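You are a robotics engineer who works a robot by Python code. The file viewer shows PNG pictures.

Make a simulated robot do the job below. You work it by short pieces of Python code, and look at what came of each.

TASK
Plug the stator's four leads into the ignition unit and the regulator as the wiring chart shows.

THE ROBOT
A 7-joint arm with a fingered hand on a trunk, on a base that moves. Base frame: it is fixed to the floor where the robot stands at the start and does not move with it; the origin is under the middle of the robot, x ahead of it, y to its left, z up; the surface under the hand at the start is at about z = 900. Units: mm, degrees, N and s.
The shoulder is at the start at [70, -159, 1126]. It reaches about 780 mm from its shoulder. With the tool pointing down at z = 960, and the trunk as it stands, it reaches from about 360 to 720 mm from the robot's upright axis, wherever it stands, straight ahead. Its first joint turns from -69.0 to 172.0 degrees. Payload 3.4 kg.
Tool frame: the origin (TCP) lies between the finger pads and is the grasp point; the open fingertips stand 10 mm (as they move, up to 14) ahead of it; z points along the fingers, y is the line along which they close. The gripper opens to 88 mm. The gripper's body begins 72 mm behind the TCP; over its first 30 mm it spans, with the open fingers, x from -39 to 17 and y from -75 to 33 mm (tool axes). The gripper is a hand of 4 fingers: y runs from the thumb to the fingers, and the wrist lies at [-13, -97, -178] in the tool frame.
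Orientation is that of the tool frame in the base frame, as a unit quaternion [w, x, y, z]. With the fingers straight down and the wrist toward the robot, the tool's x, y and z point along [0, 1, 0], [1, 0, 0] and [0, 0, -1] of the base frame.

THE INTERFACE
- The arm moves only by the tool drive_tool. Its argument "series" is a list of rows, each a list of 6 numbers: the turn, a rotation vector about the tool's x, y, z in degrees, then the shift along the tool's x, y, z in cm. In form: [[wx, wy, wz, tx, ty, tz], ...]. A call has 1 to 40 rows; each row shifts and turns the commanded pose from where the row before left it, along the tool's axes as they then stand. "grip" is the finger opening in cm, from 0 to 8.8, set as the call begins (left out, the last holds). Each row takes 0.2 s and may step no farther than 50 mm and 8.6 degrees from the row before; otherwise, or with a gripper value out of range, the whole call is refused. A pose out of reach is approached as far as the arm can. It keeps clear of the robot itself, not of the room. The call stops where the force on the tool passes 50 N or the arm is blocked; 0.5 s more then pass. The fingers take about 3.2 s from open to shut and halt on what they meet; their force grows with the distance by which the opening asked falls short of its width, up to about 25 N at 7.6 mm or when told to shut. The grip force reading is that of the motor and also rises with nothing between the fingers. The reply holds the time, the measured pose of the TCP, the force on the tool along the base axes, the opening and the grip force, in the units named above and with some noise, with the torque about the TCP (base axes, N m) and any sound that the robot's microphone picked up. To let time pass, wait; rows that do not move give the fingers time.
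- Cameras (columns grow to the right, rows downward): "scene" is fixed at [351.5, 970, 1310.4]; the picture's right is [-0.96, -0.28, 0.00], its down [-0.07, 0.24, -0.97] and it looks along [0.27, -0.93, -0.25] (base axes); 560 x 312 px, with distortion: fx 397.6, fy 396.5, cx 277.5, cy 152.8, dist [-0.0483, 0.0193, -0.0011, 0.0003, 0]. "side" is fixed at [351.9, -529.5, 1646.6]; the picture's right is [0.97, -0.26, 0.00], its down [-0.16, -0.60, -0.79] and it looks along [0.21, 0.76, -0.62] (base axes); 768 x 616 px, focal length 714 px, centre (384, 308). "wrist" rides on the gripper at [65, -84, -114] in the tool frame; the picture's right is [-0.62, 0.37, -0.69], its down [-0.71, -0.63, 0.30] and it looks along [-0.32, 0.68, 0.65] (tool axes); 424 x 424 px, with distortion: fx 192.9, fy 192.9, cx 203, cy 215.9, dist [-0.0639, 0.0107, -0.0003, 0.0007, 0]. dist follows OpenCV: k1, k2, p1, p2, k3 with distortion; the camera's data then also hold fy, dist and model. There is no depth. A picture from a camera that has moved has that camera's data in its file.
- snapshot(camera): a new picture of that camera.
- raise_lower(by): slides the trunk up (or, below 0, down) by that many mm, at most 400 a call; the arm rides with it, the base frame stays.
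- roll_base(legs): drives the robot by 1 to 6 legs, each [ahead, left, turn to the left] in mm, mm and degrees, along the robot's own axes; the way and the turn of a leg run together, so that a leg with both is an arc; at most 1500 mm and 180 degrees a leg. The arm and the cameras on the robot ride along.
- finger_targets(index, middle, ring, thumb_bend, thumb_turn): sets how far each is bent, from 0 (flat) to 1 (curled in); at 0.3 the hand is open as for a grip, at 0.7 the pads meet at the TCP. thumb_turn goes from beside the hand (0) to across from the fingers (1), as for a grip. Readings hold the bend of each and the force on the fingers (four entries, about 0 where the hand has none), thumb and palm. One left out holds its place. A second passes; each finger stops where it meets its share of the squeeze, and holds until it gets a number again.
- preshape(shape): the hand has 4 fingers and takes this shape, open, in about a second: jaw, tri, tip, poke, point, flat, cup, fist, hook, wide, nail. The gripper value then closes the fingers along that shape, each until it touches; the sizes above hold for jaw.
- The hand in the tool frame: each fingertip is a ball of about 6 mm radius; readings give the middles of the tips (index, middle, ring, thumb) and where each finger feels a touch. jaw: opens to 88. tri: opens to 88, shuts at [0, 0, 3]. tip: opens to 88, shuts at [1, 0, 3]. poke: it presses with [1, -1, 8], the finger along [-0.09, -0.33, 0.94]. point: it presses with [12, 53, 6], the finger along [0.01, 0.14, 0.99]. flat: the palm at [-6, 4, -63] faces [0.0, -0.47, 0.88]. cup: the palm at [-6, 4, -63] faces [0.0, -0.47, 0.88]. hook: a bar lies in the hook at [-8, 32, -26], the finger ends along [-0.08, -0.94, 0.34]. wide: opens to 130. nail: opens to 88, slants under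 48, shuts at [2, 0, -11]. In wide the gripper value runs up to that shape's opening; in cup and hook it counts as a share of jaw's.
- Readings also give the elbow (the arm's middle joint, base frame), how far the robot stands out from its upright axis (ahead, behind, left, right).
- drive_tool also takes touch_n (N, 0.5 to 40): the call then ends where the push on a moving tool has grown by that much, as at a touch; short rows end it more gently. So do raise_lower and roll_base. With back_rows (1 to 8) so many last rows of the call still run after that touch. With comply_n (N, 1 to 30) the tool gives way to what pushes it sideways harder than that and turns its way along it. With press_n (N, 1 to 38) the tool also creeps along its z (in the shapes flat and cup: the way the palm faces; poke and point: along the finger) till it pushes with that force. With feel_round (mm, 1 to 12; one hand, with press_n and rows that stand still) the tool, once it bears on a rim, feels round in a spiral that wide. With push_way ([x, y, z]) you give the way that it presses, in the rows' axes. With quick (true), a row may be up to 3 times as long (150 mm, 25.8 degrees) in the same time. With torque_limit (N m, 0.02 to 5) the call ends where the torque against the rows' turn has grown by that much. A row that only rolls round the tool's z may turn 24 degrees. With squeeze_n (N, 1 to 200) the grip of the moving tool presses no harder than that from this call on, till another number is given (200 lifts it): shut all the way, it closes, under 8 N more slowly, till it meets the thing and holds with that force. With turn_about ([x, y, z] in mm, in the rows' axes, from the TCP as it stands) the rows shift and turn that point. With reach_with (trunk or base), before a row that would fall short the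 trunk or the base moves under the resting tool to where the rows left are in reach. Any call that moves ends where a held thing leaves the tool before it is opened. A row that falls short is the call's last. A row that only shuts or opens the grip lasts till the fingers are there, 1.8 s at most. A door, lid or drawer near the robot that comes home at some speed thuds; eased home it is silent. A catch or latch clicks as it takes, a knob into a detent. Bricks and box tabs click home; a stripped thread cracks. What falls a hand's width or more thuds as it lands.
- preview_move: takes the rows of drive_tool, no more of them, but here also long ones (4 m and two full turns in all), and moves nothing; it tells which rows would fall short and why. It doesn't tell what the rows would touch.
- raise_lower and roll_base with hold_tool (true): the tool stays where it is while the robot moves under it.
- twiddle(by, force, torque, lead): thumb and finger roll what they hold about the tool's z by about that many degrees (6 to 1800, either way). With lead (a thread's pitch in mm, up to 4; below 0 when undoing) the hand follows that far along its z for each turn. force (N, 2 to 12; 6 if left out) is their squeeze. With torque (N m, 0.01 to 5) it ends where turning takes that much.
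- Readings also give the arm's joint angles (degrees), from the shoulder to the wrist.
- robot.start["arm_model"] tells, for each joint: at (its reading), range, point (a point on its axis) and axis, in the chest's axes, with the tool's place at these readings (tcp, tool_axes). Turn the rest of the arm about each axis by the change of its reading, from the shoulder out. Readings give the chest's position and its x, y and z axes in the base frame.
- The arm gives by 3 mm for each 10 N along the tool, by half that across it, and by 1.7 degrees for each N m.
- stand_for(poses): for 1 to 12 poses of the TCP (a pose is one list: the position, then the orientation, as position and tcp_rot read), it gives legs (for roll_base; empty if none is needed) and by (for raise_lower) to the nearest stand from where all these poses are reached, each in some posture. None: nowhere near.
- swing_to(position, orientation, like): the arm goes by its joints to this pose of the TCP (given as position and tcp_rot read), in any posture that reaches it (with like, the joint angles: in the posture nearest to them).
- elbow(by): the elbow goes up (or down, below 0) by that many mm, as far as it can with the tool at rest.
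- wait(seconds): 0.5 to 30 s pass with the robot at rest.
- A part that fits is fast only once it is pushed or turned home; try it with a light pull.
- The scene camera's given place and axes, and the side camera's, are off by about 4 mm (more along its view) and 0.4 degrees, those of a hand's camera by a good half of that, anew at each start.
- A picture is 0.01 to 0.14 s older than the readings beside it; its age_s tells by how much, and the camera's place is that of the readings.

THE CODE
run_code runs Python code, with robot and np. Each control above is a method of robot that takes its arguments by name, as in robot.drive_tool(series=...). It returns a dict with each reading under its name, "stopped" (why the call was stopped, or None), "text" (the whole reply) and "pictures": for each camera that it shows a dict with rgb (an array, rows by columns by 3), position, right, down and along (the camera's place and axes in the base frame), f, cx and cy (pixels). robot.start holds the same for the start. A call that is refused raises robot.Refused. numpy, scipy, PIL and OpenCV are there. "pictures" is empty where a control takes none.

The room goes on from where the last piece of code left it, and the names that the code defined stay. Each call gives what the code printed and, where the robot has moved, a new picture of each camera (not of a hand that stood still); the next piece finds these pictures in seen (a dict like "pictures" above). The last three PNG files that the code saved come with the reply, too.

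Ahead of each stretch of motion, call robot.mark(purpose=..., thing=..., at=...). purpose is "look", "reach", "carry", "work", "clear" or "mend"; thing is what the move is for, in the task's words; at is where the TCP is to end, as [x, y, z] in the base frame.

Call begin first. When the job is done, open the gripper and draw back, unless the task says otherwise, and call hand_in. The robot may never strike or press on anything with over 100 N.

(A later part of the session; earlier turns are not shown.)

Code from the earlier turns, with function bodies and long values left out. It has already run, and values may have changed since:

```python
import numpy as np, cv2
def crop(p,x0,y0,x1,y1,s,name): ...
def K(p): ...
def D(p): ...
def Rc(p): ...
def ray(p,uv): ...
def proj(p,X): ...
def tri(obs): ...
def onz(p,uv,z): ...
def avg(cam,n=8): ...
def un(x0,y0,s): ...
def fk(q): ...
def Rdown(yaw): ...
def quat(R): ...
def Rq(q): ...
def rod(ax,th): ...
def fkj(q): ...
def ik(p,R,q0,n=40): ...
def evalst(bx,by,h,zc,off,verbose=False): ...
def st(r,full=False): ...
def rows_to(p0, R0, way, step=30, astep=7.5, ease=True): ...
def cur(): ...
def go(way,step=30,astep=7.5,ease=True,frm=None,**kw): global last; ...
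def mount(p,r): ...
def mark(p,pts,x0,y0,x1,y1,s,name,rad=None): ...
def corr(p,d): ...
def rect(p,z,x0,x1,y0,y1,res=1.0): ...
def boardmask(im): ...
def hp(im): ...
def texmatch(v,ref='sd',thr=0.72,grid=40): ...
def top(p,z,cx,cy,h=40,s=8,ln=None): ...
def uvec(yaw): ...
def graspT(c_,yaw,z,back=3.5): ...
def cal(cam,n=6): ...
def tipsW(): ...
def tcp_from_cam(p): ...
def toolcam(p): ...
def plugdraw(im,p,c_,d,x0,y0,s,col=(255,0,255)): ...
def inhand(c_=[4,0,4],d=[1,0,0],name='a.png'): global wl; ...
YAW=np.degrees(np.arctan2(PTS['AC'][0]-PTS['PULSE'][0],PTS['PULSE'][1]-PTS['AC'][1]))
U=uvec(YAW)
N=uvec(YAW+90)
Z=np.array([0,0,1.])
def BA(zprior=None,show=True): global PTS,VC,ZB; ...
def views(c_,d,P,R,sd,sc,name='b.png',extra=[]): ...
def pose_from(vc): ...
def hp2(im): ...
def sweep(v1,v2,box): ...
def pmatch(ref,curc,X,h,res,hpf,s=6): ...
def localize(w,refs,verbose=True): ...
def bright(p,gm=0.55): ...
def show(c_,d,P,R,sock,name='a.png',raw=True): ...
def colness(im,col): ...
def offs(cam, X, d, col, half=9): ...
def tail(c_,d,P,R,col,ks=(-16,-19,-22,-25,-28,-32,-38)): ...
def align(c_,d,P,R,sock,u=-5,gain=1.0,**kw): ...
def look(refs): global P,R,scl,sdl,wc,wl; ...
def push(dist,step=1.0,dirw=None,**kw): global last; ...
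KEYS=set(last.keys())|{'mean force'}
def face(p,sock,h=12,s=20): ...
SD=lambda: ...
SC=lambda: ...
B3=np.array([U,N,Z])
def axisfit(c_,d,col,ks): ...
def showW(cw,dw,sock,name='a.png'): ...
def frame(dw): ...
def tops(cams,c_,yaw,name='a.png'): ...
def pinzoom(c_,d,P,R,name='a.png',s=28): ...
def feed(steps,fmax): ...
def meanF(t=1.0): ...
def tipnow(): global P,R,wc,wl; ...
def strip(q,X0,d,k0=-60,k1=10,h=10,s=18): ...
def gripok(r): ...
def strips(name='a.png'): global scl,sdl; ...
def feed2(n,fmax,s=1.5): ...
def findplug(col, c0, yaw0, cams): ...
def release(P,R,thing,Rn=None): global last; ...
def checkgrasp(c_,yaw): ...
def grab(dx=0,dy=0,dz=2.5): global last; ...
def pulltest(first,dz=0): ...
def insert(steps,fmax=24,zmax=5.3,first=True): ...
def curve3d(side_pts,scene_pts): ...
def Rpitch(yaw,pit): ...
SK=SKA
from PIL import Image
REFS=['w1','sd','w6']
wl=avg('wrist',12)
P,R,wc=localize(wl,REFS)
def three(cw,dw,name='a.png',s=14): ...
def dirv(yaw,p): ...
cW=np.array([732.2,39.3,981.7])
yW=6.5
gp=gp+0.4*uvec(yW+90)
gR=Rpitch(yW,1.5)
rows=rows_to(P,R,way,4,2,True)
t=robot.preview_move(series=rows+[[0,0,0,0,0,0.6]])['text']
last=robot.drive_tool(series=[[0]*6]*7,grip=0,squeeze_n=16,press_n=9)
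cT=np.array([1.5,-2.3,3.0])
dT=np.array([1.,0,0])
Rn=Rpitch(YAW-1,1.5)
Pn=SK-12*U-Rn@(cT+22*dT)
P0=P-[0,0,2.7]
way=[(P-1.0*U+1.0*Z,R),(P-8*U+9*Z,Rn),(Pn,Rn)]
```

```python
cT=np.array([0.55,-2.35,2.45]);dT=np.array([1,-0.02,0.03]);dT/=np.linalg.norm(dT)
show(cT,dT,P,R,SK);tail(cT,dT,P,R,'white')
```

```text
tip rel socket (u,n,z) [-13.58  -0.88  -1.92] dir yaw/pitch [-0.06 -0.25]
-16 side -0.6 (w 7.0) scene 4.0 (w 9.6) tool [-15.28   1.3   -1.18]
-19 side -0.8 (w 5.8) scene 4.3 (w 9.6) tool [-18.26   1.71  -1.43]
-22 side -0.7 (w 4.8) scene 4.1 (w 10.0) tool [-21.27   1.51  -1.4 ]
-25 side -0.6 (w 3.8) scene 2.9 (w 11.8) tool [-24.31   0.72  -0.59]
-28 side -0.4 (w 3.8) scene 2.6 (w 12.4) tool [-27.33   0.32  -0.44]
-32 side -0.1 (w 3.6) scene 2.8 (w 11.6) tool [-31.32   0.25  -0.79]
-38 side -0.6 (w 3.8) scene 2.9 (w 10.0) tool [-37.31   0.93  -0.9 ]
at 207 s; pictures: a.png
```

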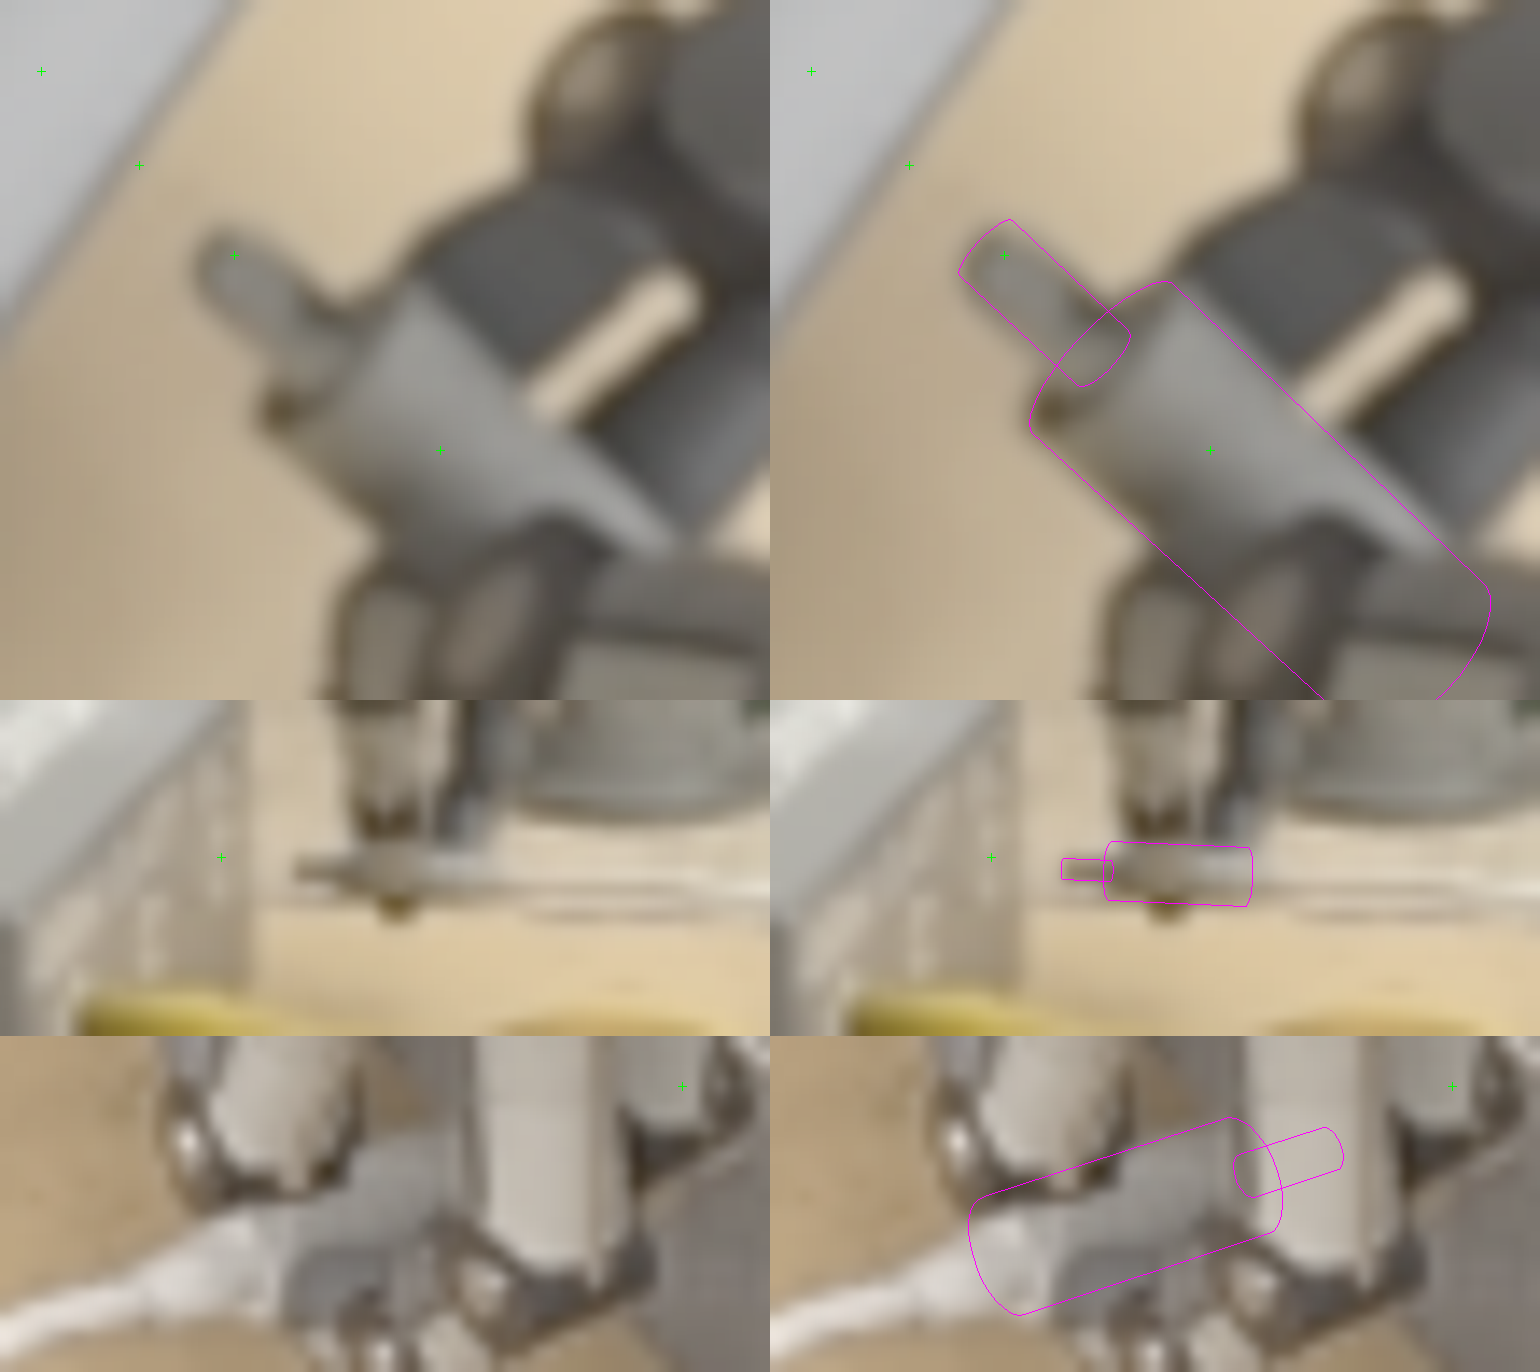

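```python
cT=np.array([0.55,-2.25,2.55])
Rn=Rpitch(YAW-2,2.5)
Pn=SK-0.1*N+0.3*Z-2.8*U-Rn@(cT+22*dT)
go([(Pn,Rn)],step=5,astep=3,frm=(P,R))
look(REFS);show(cT,dT,P,R,SK);strips('b.png')
```

```text
t 208.0 stop None pos [729.8, 36.4, 1011.8] yaw 6.7 z [0.038, 0.002, -0.999] F [-1.0, 0.1, -0.4] w 6.5 ff [5.5, 5.5, 0.0, 0.1, 10.7, 0.0]
n 17 top 9 rms 1.09 P [ 728.73   35.83 1011.63] yaw 6.61 [  3.64   0.08 -99.93]
[[8.8, 7.7, 3.3], [-7.6, 8.4, 3.8], [-20.9, -4.1, -56.1], [1.1, -11.3, 1.3]] [[8.7, 3.9, 3.1], [-7.1, 3.4, 3.0], None, [0.2, -6.6, 3.1]] 11.8
tip rel socket (u,n,z) [-3.08  0.1  -0.48] dir yaw/pitch [-0.55  0.36]
at 208 s; pictures: scene, wrist, side, a.png, b.png
```

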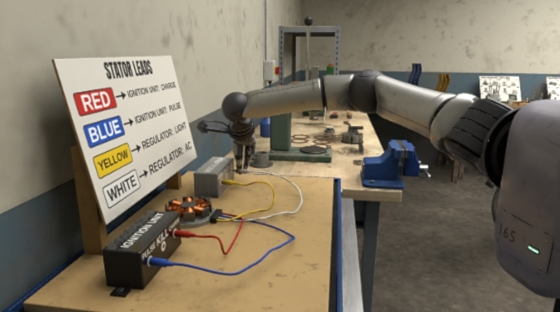

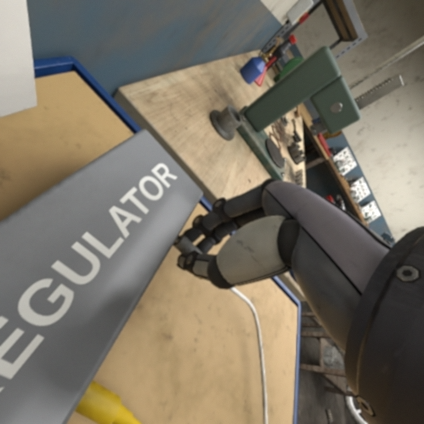

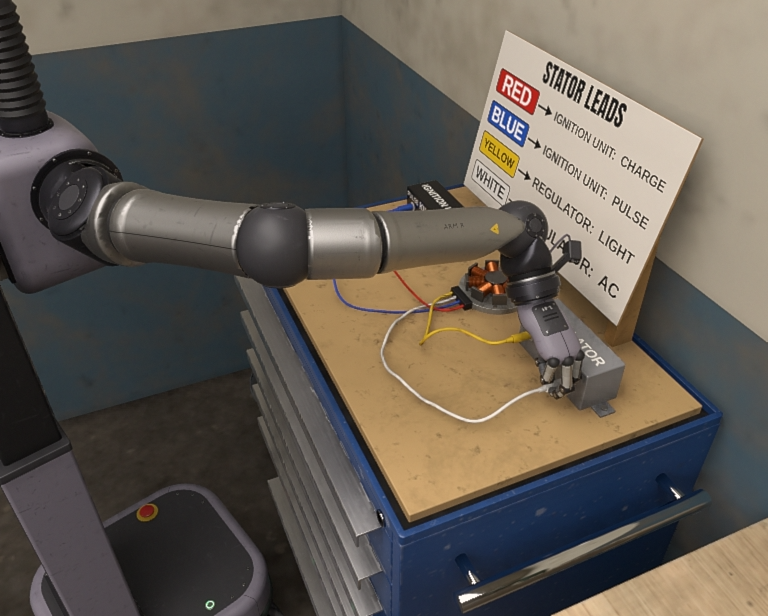

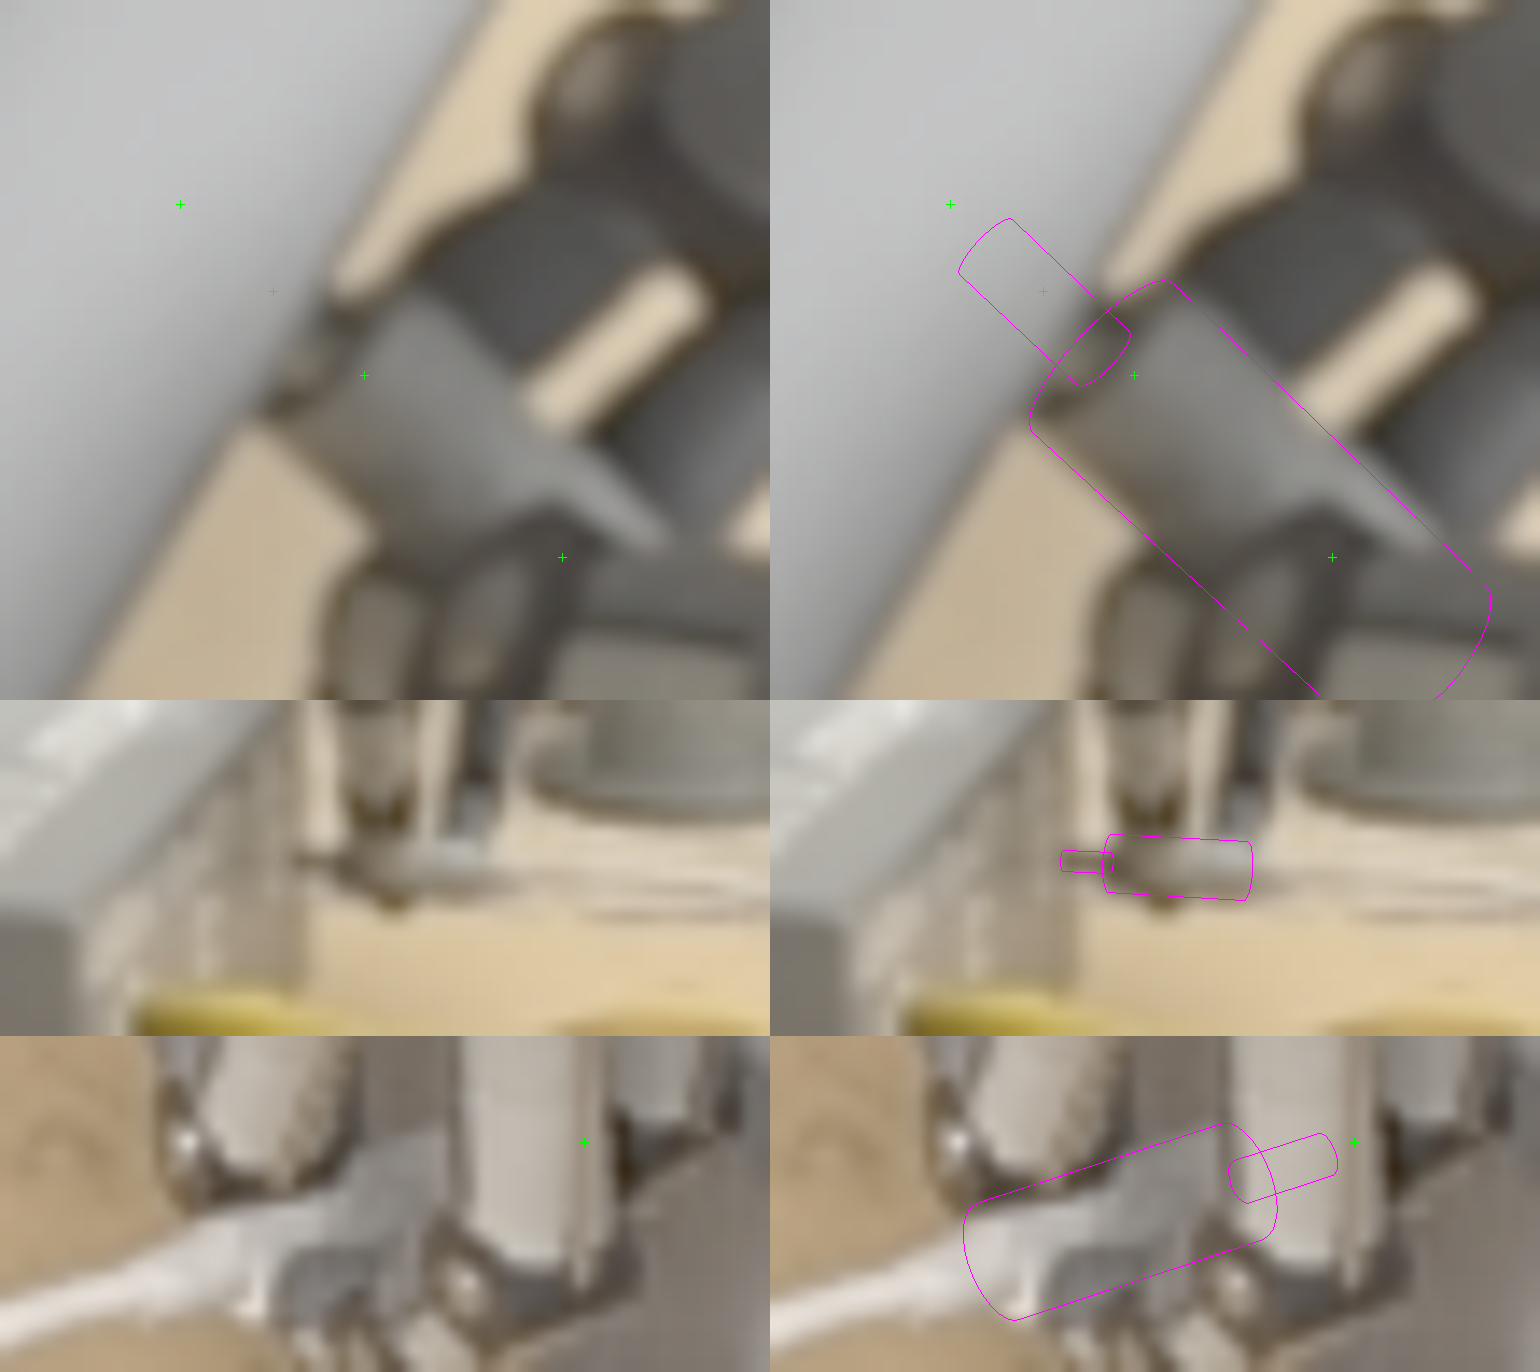

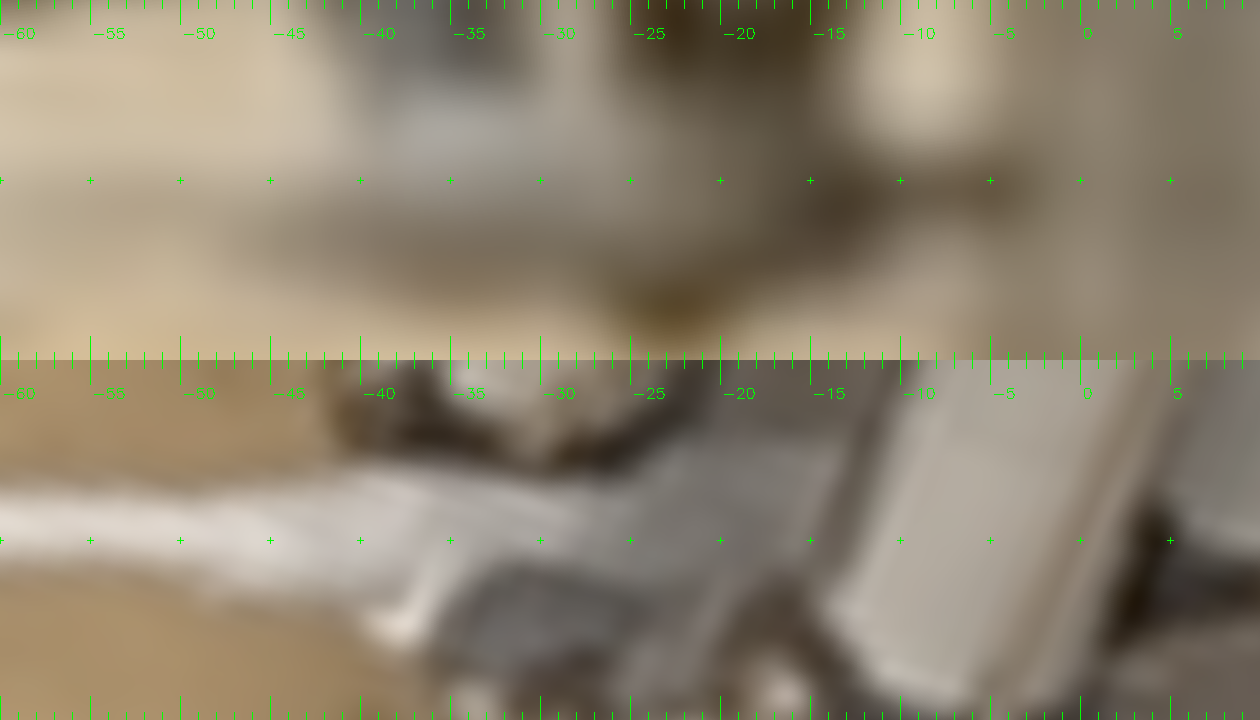

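```python
robot.mark(purpose='work',thing='white lead plug into regulator AC',at=[float(v) for v in P+13*U])
print(insert([4,3.5],fmax=5,zmax=4.6,first=True))
look(REFS);strips('b.png');crop(bright(wl,.7),155,195,255,295,8,'a.png')
```

```text
stop None | moved [4.76 0.28 1.87] F(u,n,z) [-1.18  0.82 -0.11] [5.2, 5.4, 0.0, 0.0, 10.9, 0.0] {}
   rigid tip [ 0.53 -0.56  0.39] [[6.3, 3.2, 3.0], [-8.0, 4.4, 3.6], None, [0.7, -7.2, 2.8]]
stop None | moved [4.02 0.52 0.37] F(u,n,z) [-4.22 -0.49 -0.28] [5.3, 5.8, 0.0, 0.0, 10.8, 0.0] {}
   rigid tip [ 2.89 -0.56  0.58] [[6.9, 5.0, 3.0], [-7.7, 4.9, 3.6], None, [-0.7, -7.1, 2.3]]
None
n 17 top 9 rms 0.98 P [ 734.72   36.08 1012.55] yaw 6.53 [  4.22   0.31 -99.91]
[[8.8, 7.7, 3.3], [-7.6, 7.1, 3.2], [-20.9, -4.1, -56.1], [-0.8, -10.6, 2.1]] [[6.9, 5.0, 3.0], [-7.7, 4.9, 3.6], None, [-0.7, -7.1, 2.3]] 12.6
at 210 s; pictures: scene, wrist, side, b.png, a.png
```

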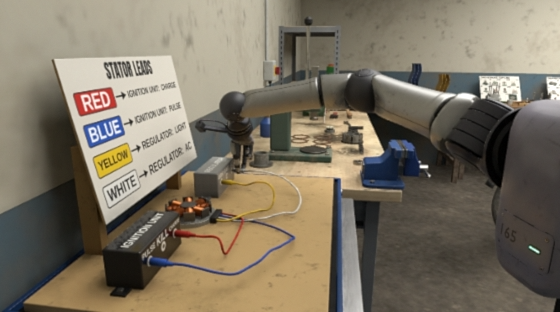

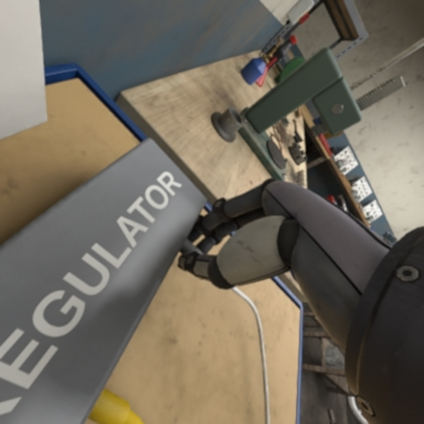

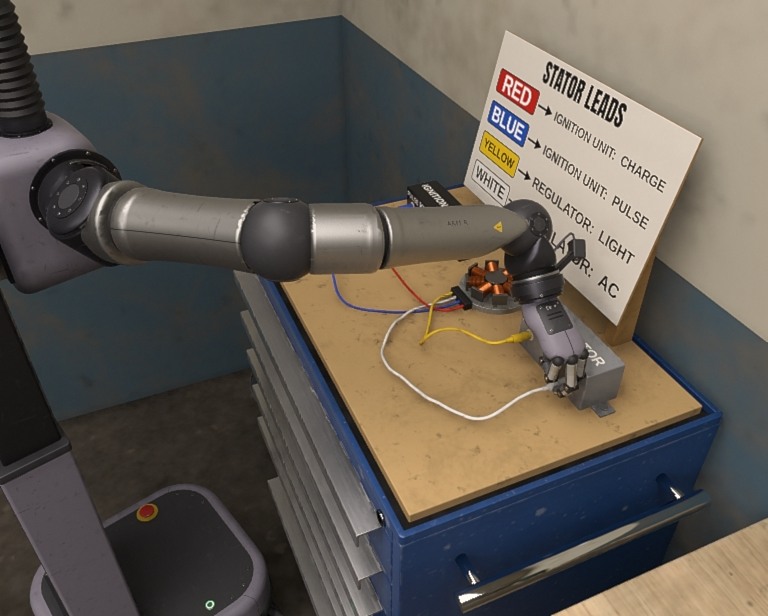

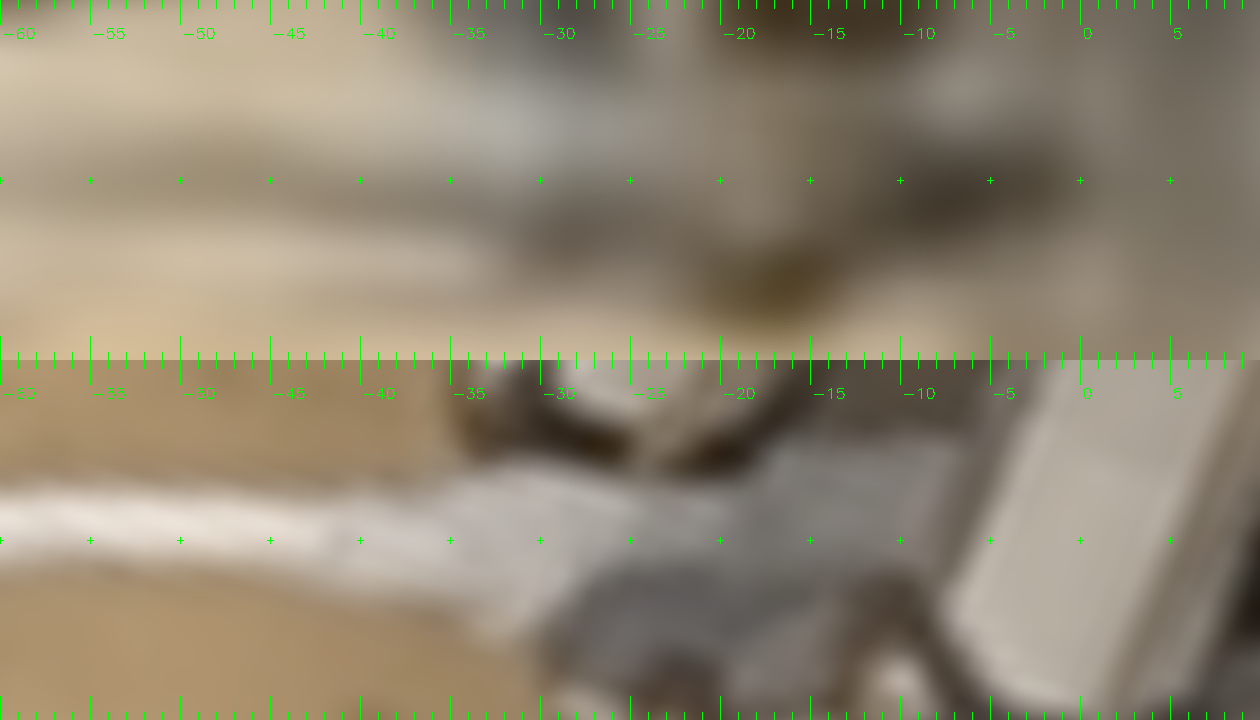

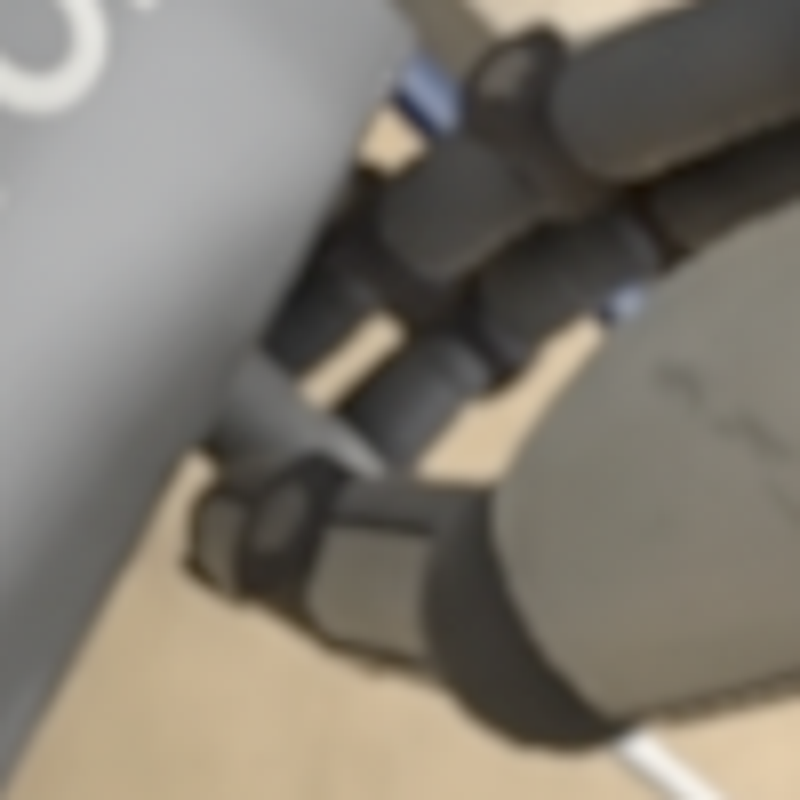

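```python
def step(s,dn=0,dz=0,**kw):
    dv=s*U+dn*N+dz*Z
    r=push(np.linalg.norm(dv),dirw=dv/np.linalg.norm(dv),step=1.7,hold=2,**kw);tipnow();return r
r=step(4,0.1,-0.7,grip=0,squeeze_n=14)
strips('b.png');crop(bright(wl,.7),155,195,255,295,8,'a.png');print(last['fingertips'])
```

```text
stop None | moved [2.08 0.53 1.15] F(u,n,z) [-7.54 -0.54  0.34] [6.2, 6.9, 0.0, 0.0, 12.8, 0.1] {}
   rigid tip [ 4.81 -1.28  0.23] [[7.0, 3.1, 4.3], [-6.5, 3.3, 3.0], None, [-1.0, -7.3, 2.7]]
[[6.3, 7.0, 2.9], [-6.8, 7.9, 3.6], [-20.9, -4.1, -56.1], [-0.8, -10.6, 2.1]]
at 211 s; pictures: scene, wrist, side, b.png, a.png
```

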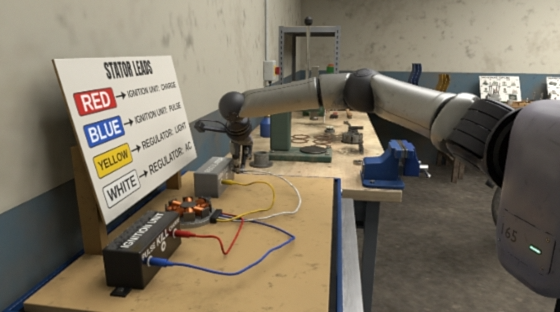

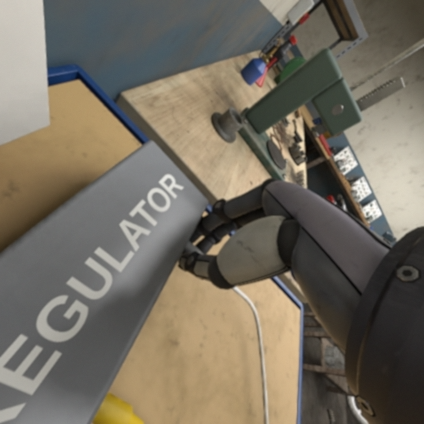

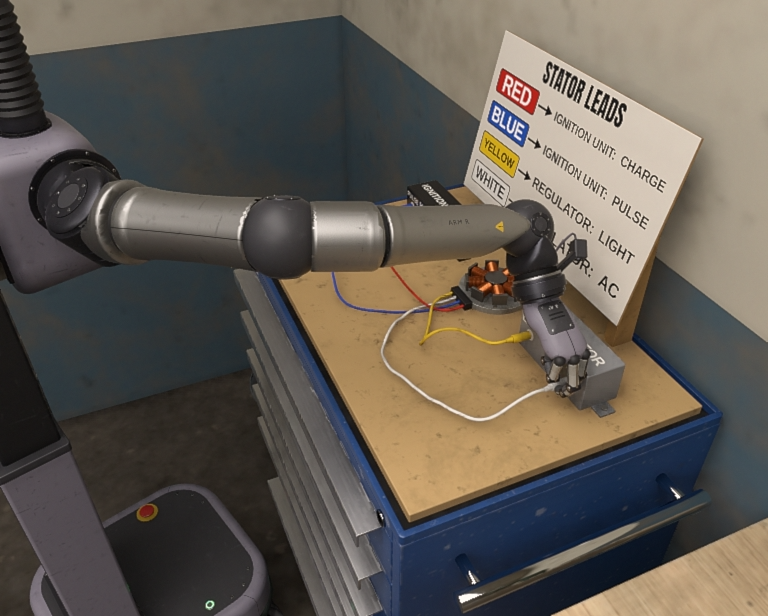

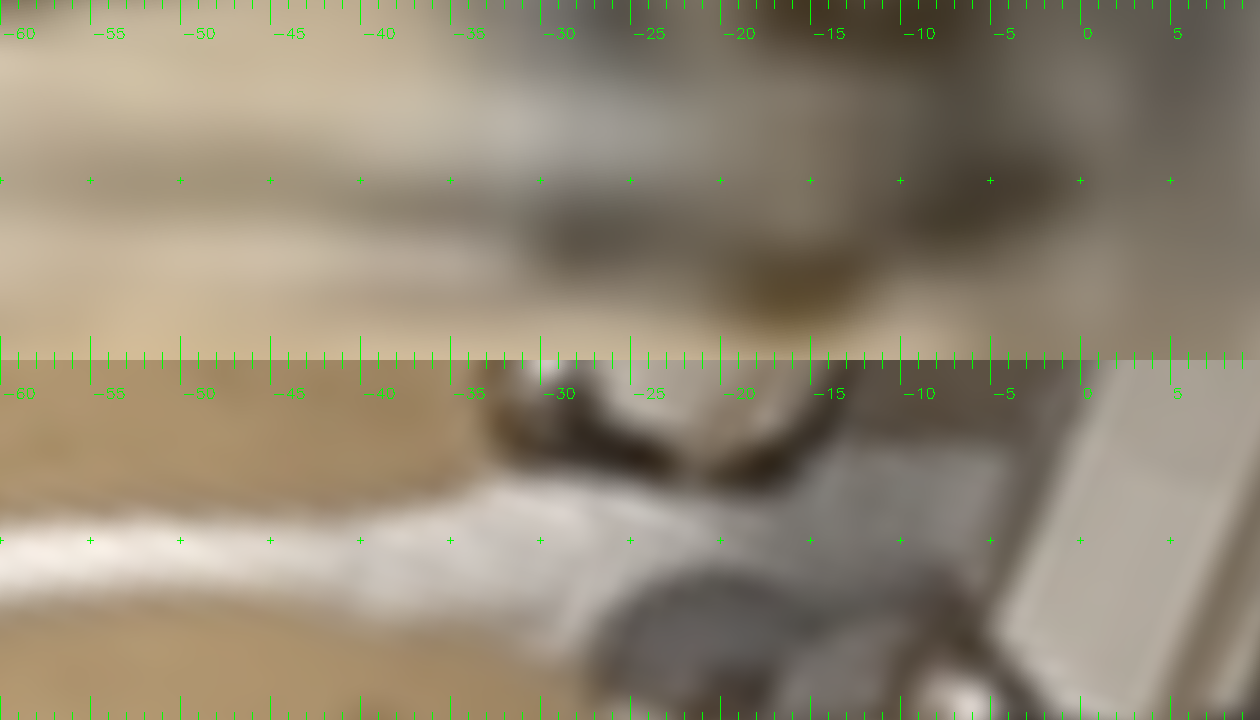

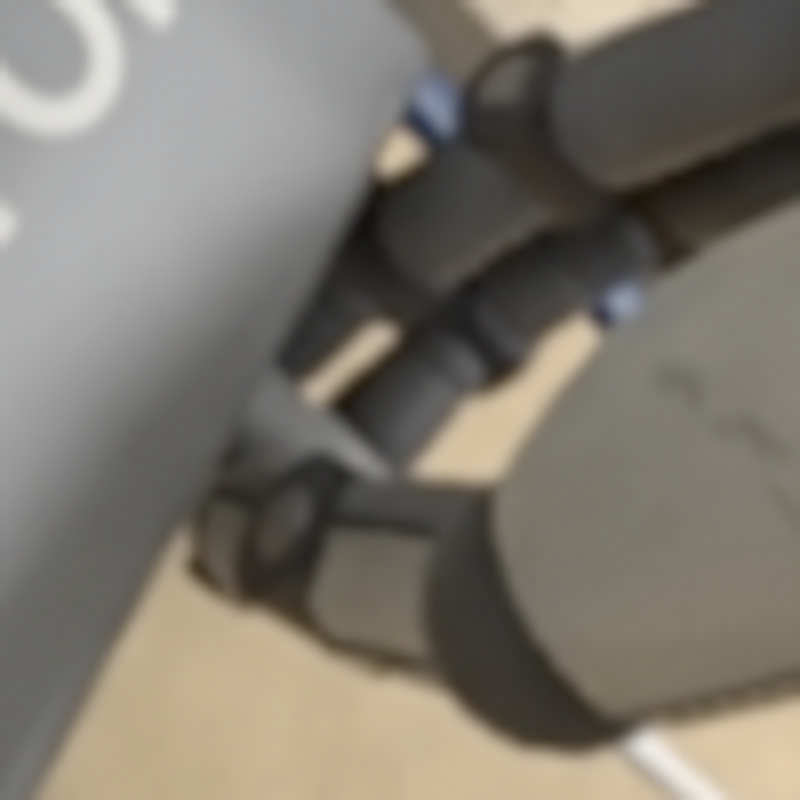

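```python
r=step(4,0.9,-0.7,grip=0,squeeze_n=17)
t_=r.get('touch')
if 'heard' not in r and not r['stopped'] and t_ and t_[0] and t_[1] and max(t_[0][2],t_[1][2])<4.6:
    r=step(3,0.4,-0.5)
strips('b.png');crop(bright(wl,.7),155,195,255,295,8,'a.png');print(last['fingertips'])
```

```text
stop None | moved [ 3.35  1.55 -0.37] F(u,n,z) [-11.04  -0.93   0.49] [8.1, 8.4, 0.1, 0.0, 15.7, 0.0] {}
   rigid tip [ 6.77 -1.14 -0.42] [[7.4, 3.1, 2.8], [-8.0, 5.7, 2.7], None, [-1.3, -7.0, 3.1]]
stop None | moved [4.14 0.14 0.33] F(u,n,z) [-11.62  -1.07   1.56] [11.1, 8.2, 0.0, 0.1, 16.0, 0.0] {'heard': 'snap'}
   rigid tip [ 9.58 -0.84 -0.27] [[7.0, 4.3, 2.6], [-8.3, 3.9, 2.5], None, [-0.7, -8.0, 2.8]]
[[6.3, 7.0, 2.9], [-8.4, 7.8, 3.4], [-20.9, -4.1, -56.1], [-0.8, -10.6, 2.1]]
at 213 s; pictures: scene, wrist, side, b.png, a.png
```

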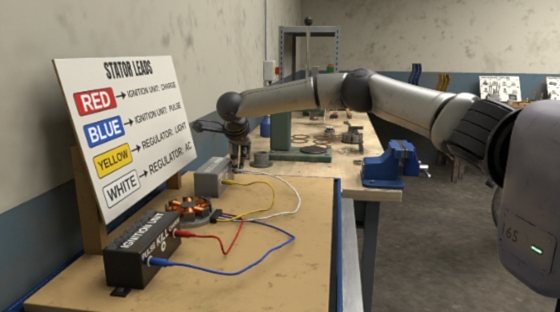

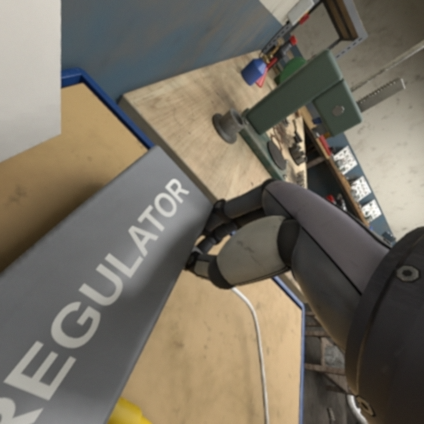

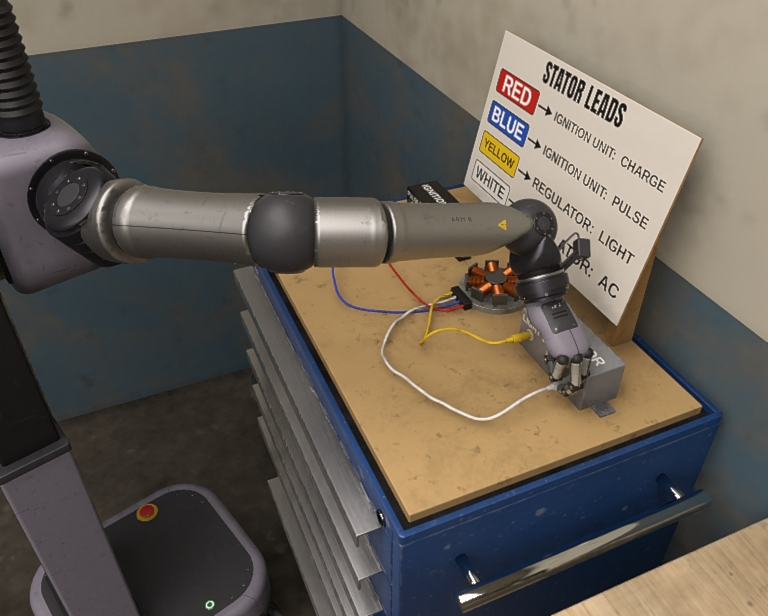

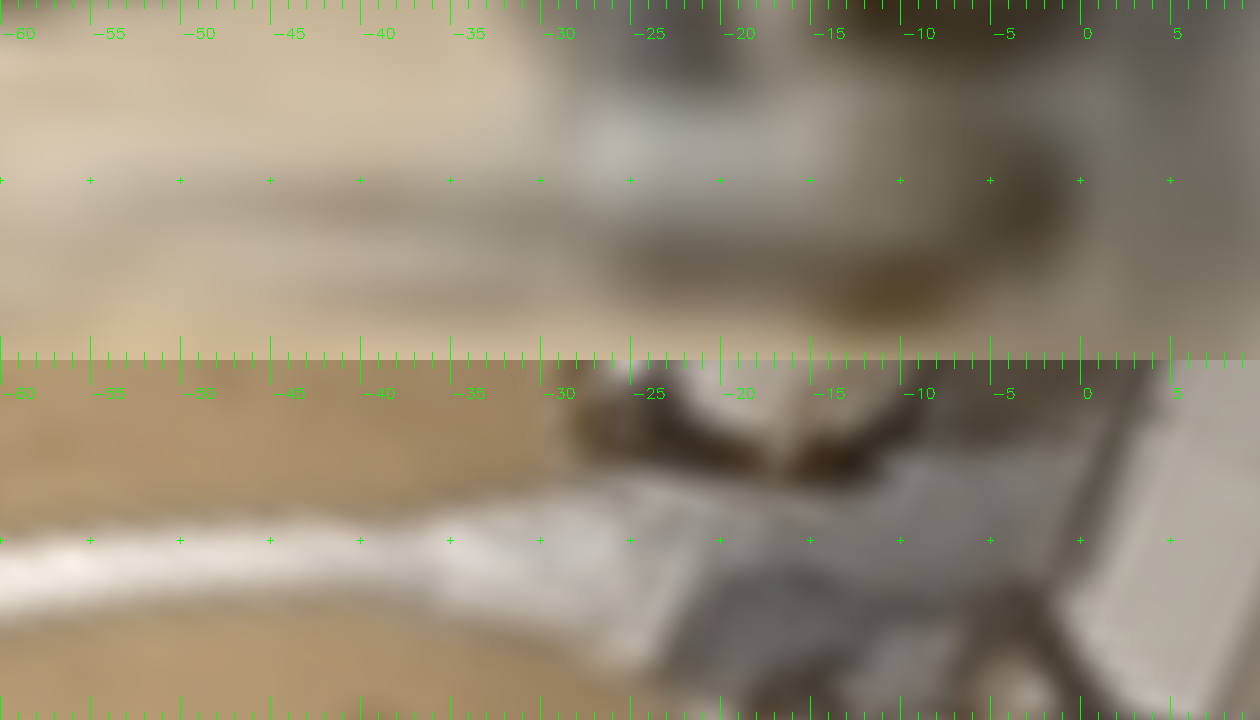

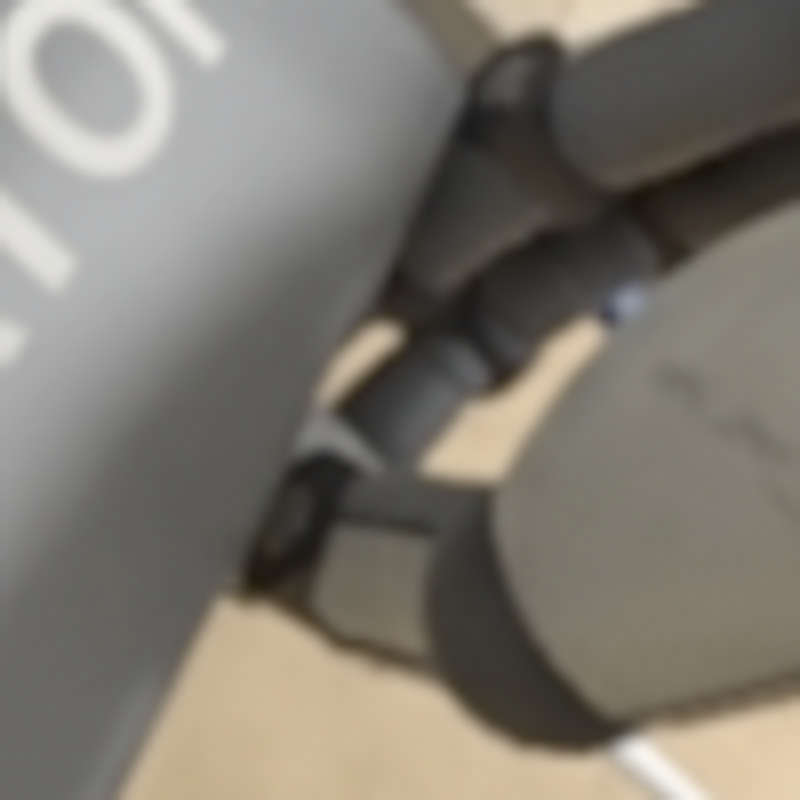

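```python
robot.mark(purpose='work',thing='white lead plug, light pull to check',at=[float(v) for v in P-3*U])
pulltest(8.0,0.6)
strips('b.png')
```

```text
stop None | moved [-0.63  2.96  0.82] F(u,n,z) [-1.94 -2.19  1.72] [9.9, 7.1, 0.1, 0.0, 15.0, 0.1] {}
   rigid tip [ 7.49  0.72 -0.41] [[9.1, 3.7, 3.8], [-6.0, 4.3, 2.9], None, [2.2, -7.7, 3.2]]
stop None | moved [0.92 2.69 0.56] F(u,n,z) [ 4.44 -1.48  1.5 ] [9.1, 6.0, 0.0, 0.1, 14.1, 0.0] {}
   rigid tip [ 7.44  2.22 -0.13] [[6.5, 4.8, 4.1], [-8.5, 3.6, 2.9], None, [2.3, -6.8, 2.6]]
at 215 s; pictures: scene, wrist, side, b.png
```

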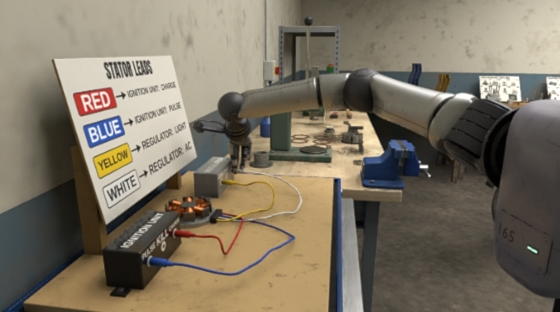

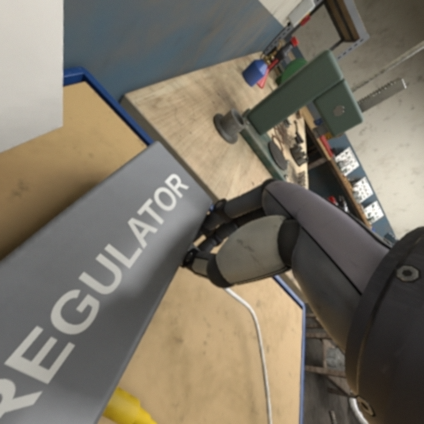

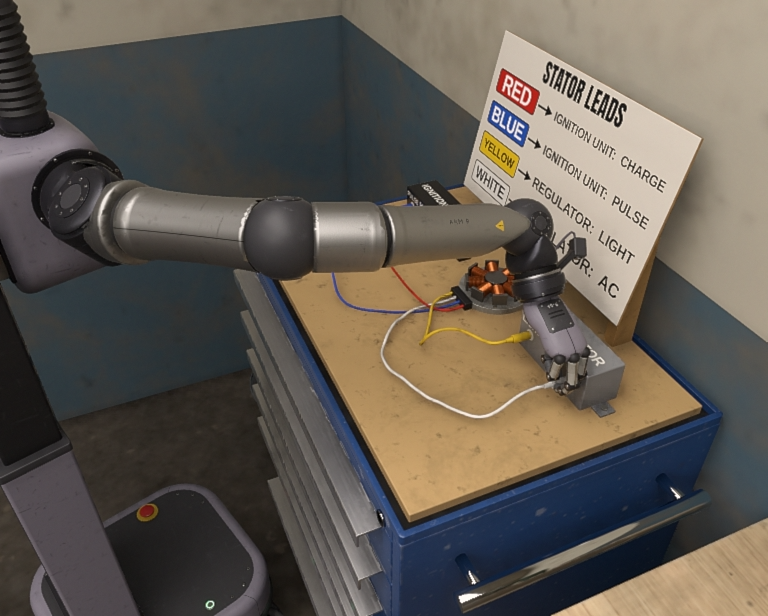

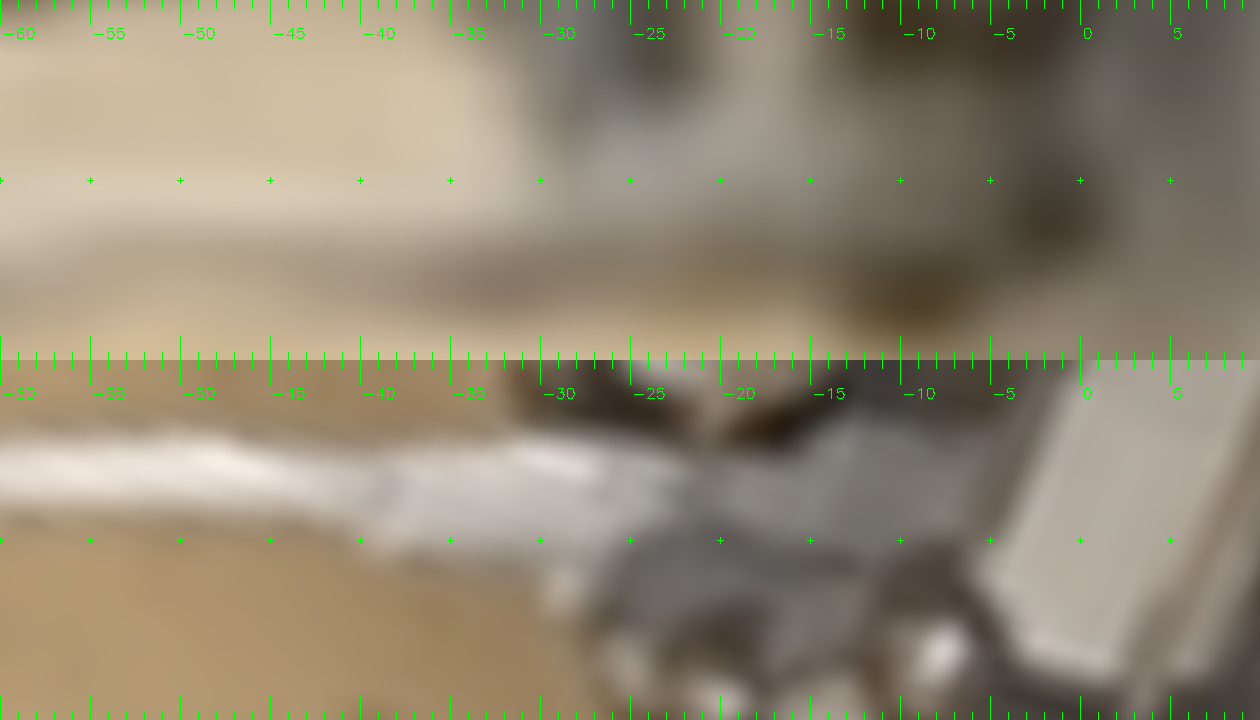

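```python
Pc=P+30*Z-10*U
robot.mark(purpose='clear',thing='white lead plug',at=[float(v) for v in Pc])
d0=R.T@(1.0*U-2.0*N+0.3*Z)/10
last=robot.drive_tool(series=[[0,0,0]+(d0/2).tolist()]*2+[[0]*6]*3+rows_to(P,R,[(Pc,R)],step=12),grip=2.3);st(last);print({k:v for k,v in last.items() if k not in KEYS})
look(REFS)
scl=avg('scene',20);sdl=avg('side',20)
Image.fromarray(np.vstack([strip(SC(),SK,U,s=14),strip(SD(),SK,U,s=14),strip(SD(),PTS['LIGHT'],U,s=14),strip(SC(),PTS['LIGHT'],U,s=14)])).save('b.png')
crop(bright(sdl,.8),490,300,640,420,7,'a.png')
```

```text
t 217.5 stop None pos [727.9, 35.6, 1042.5] yaw 6.7 z [0.044, 0.005, -0.999] F [-0.2, 0.1, -0.3] w 22.4 ff [0.0, 0.1, 0.1, 0.1, 0.0, 0.0]
{}
n 20 top 9 rms 0.84 P [ 727.7    34.55 1040.92] yaw 6.52 [  4.32   0.21 -99.91]
[[8.0, 18.7, 3.6], [-8.9, 17.4, 3.2], [-20.9, -6.3, -46.0], [0.3, -18.1, 3.5]] None 0.0
at 217 s; pictures: scene, wrist, side, b.png, a.png
```

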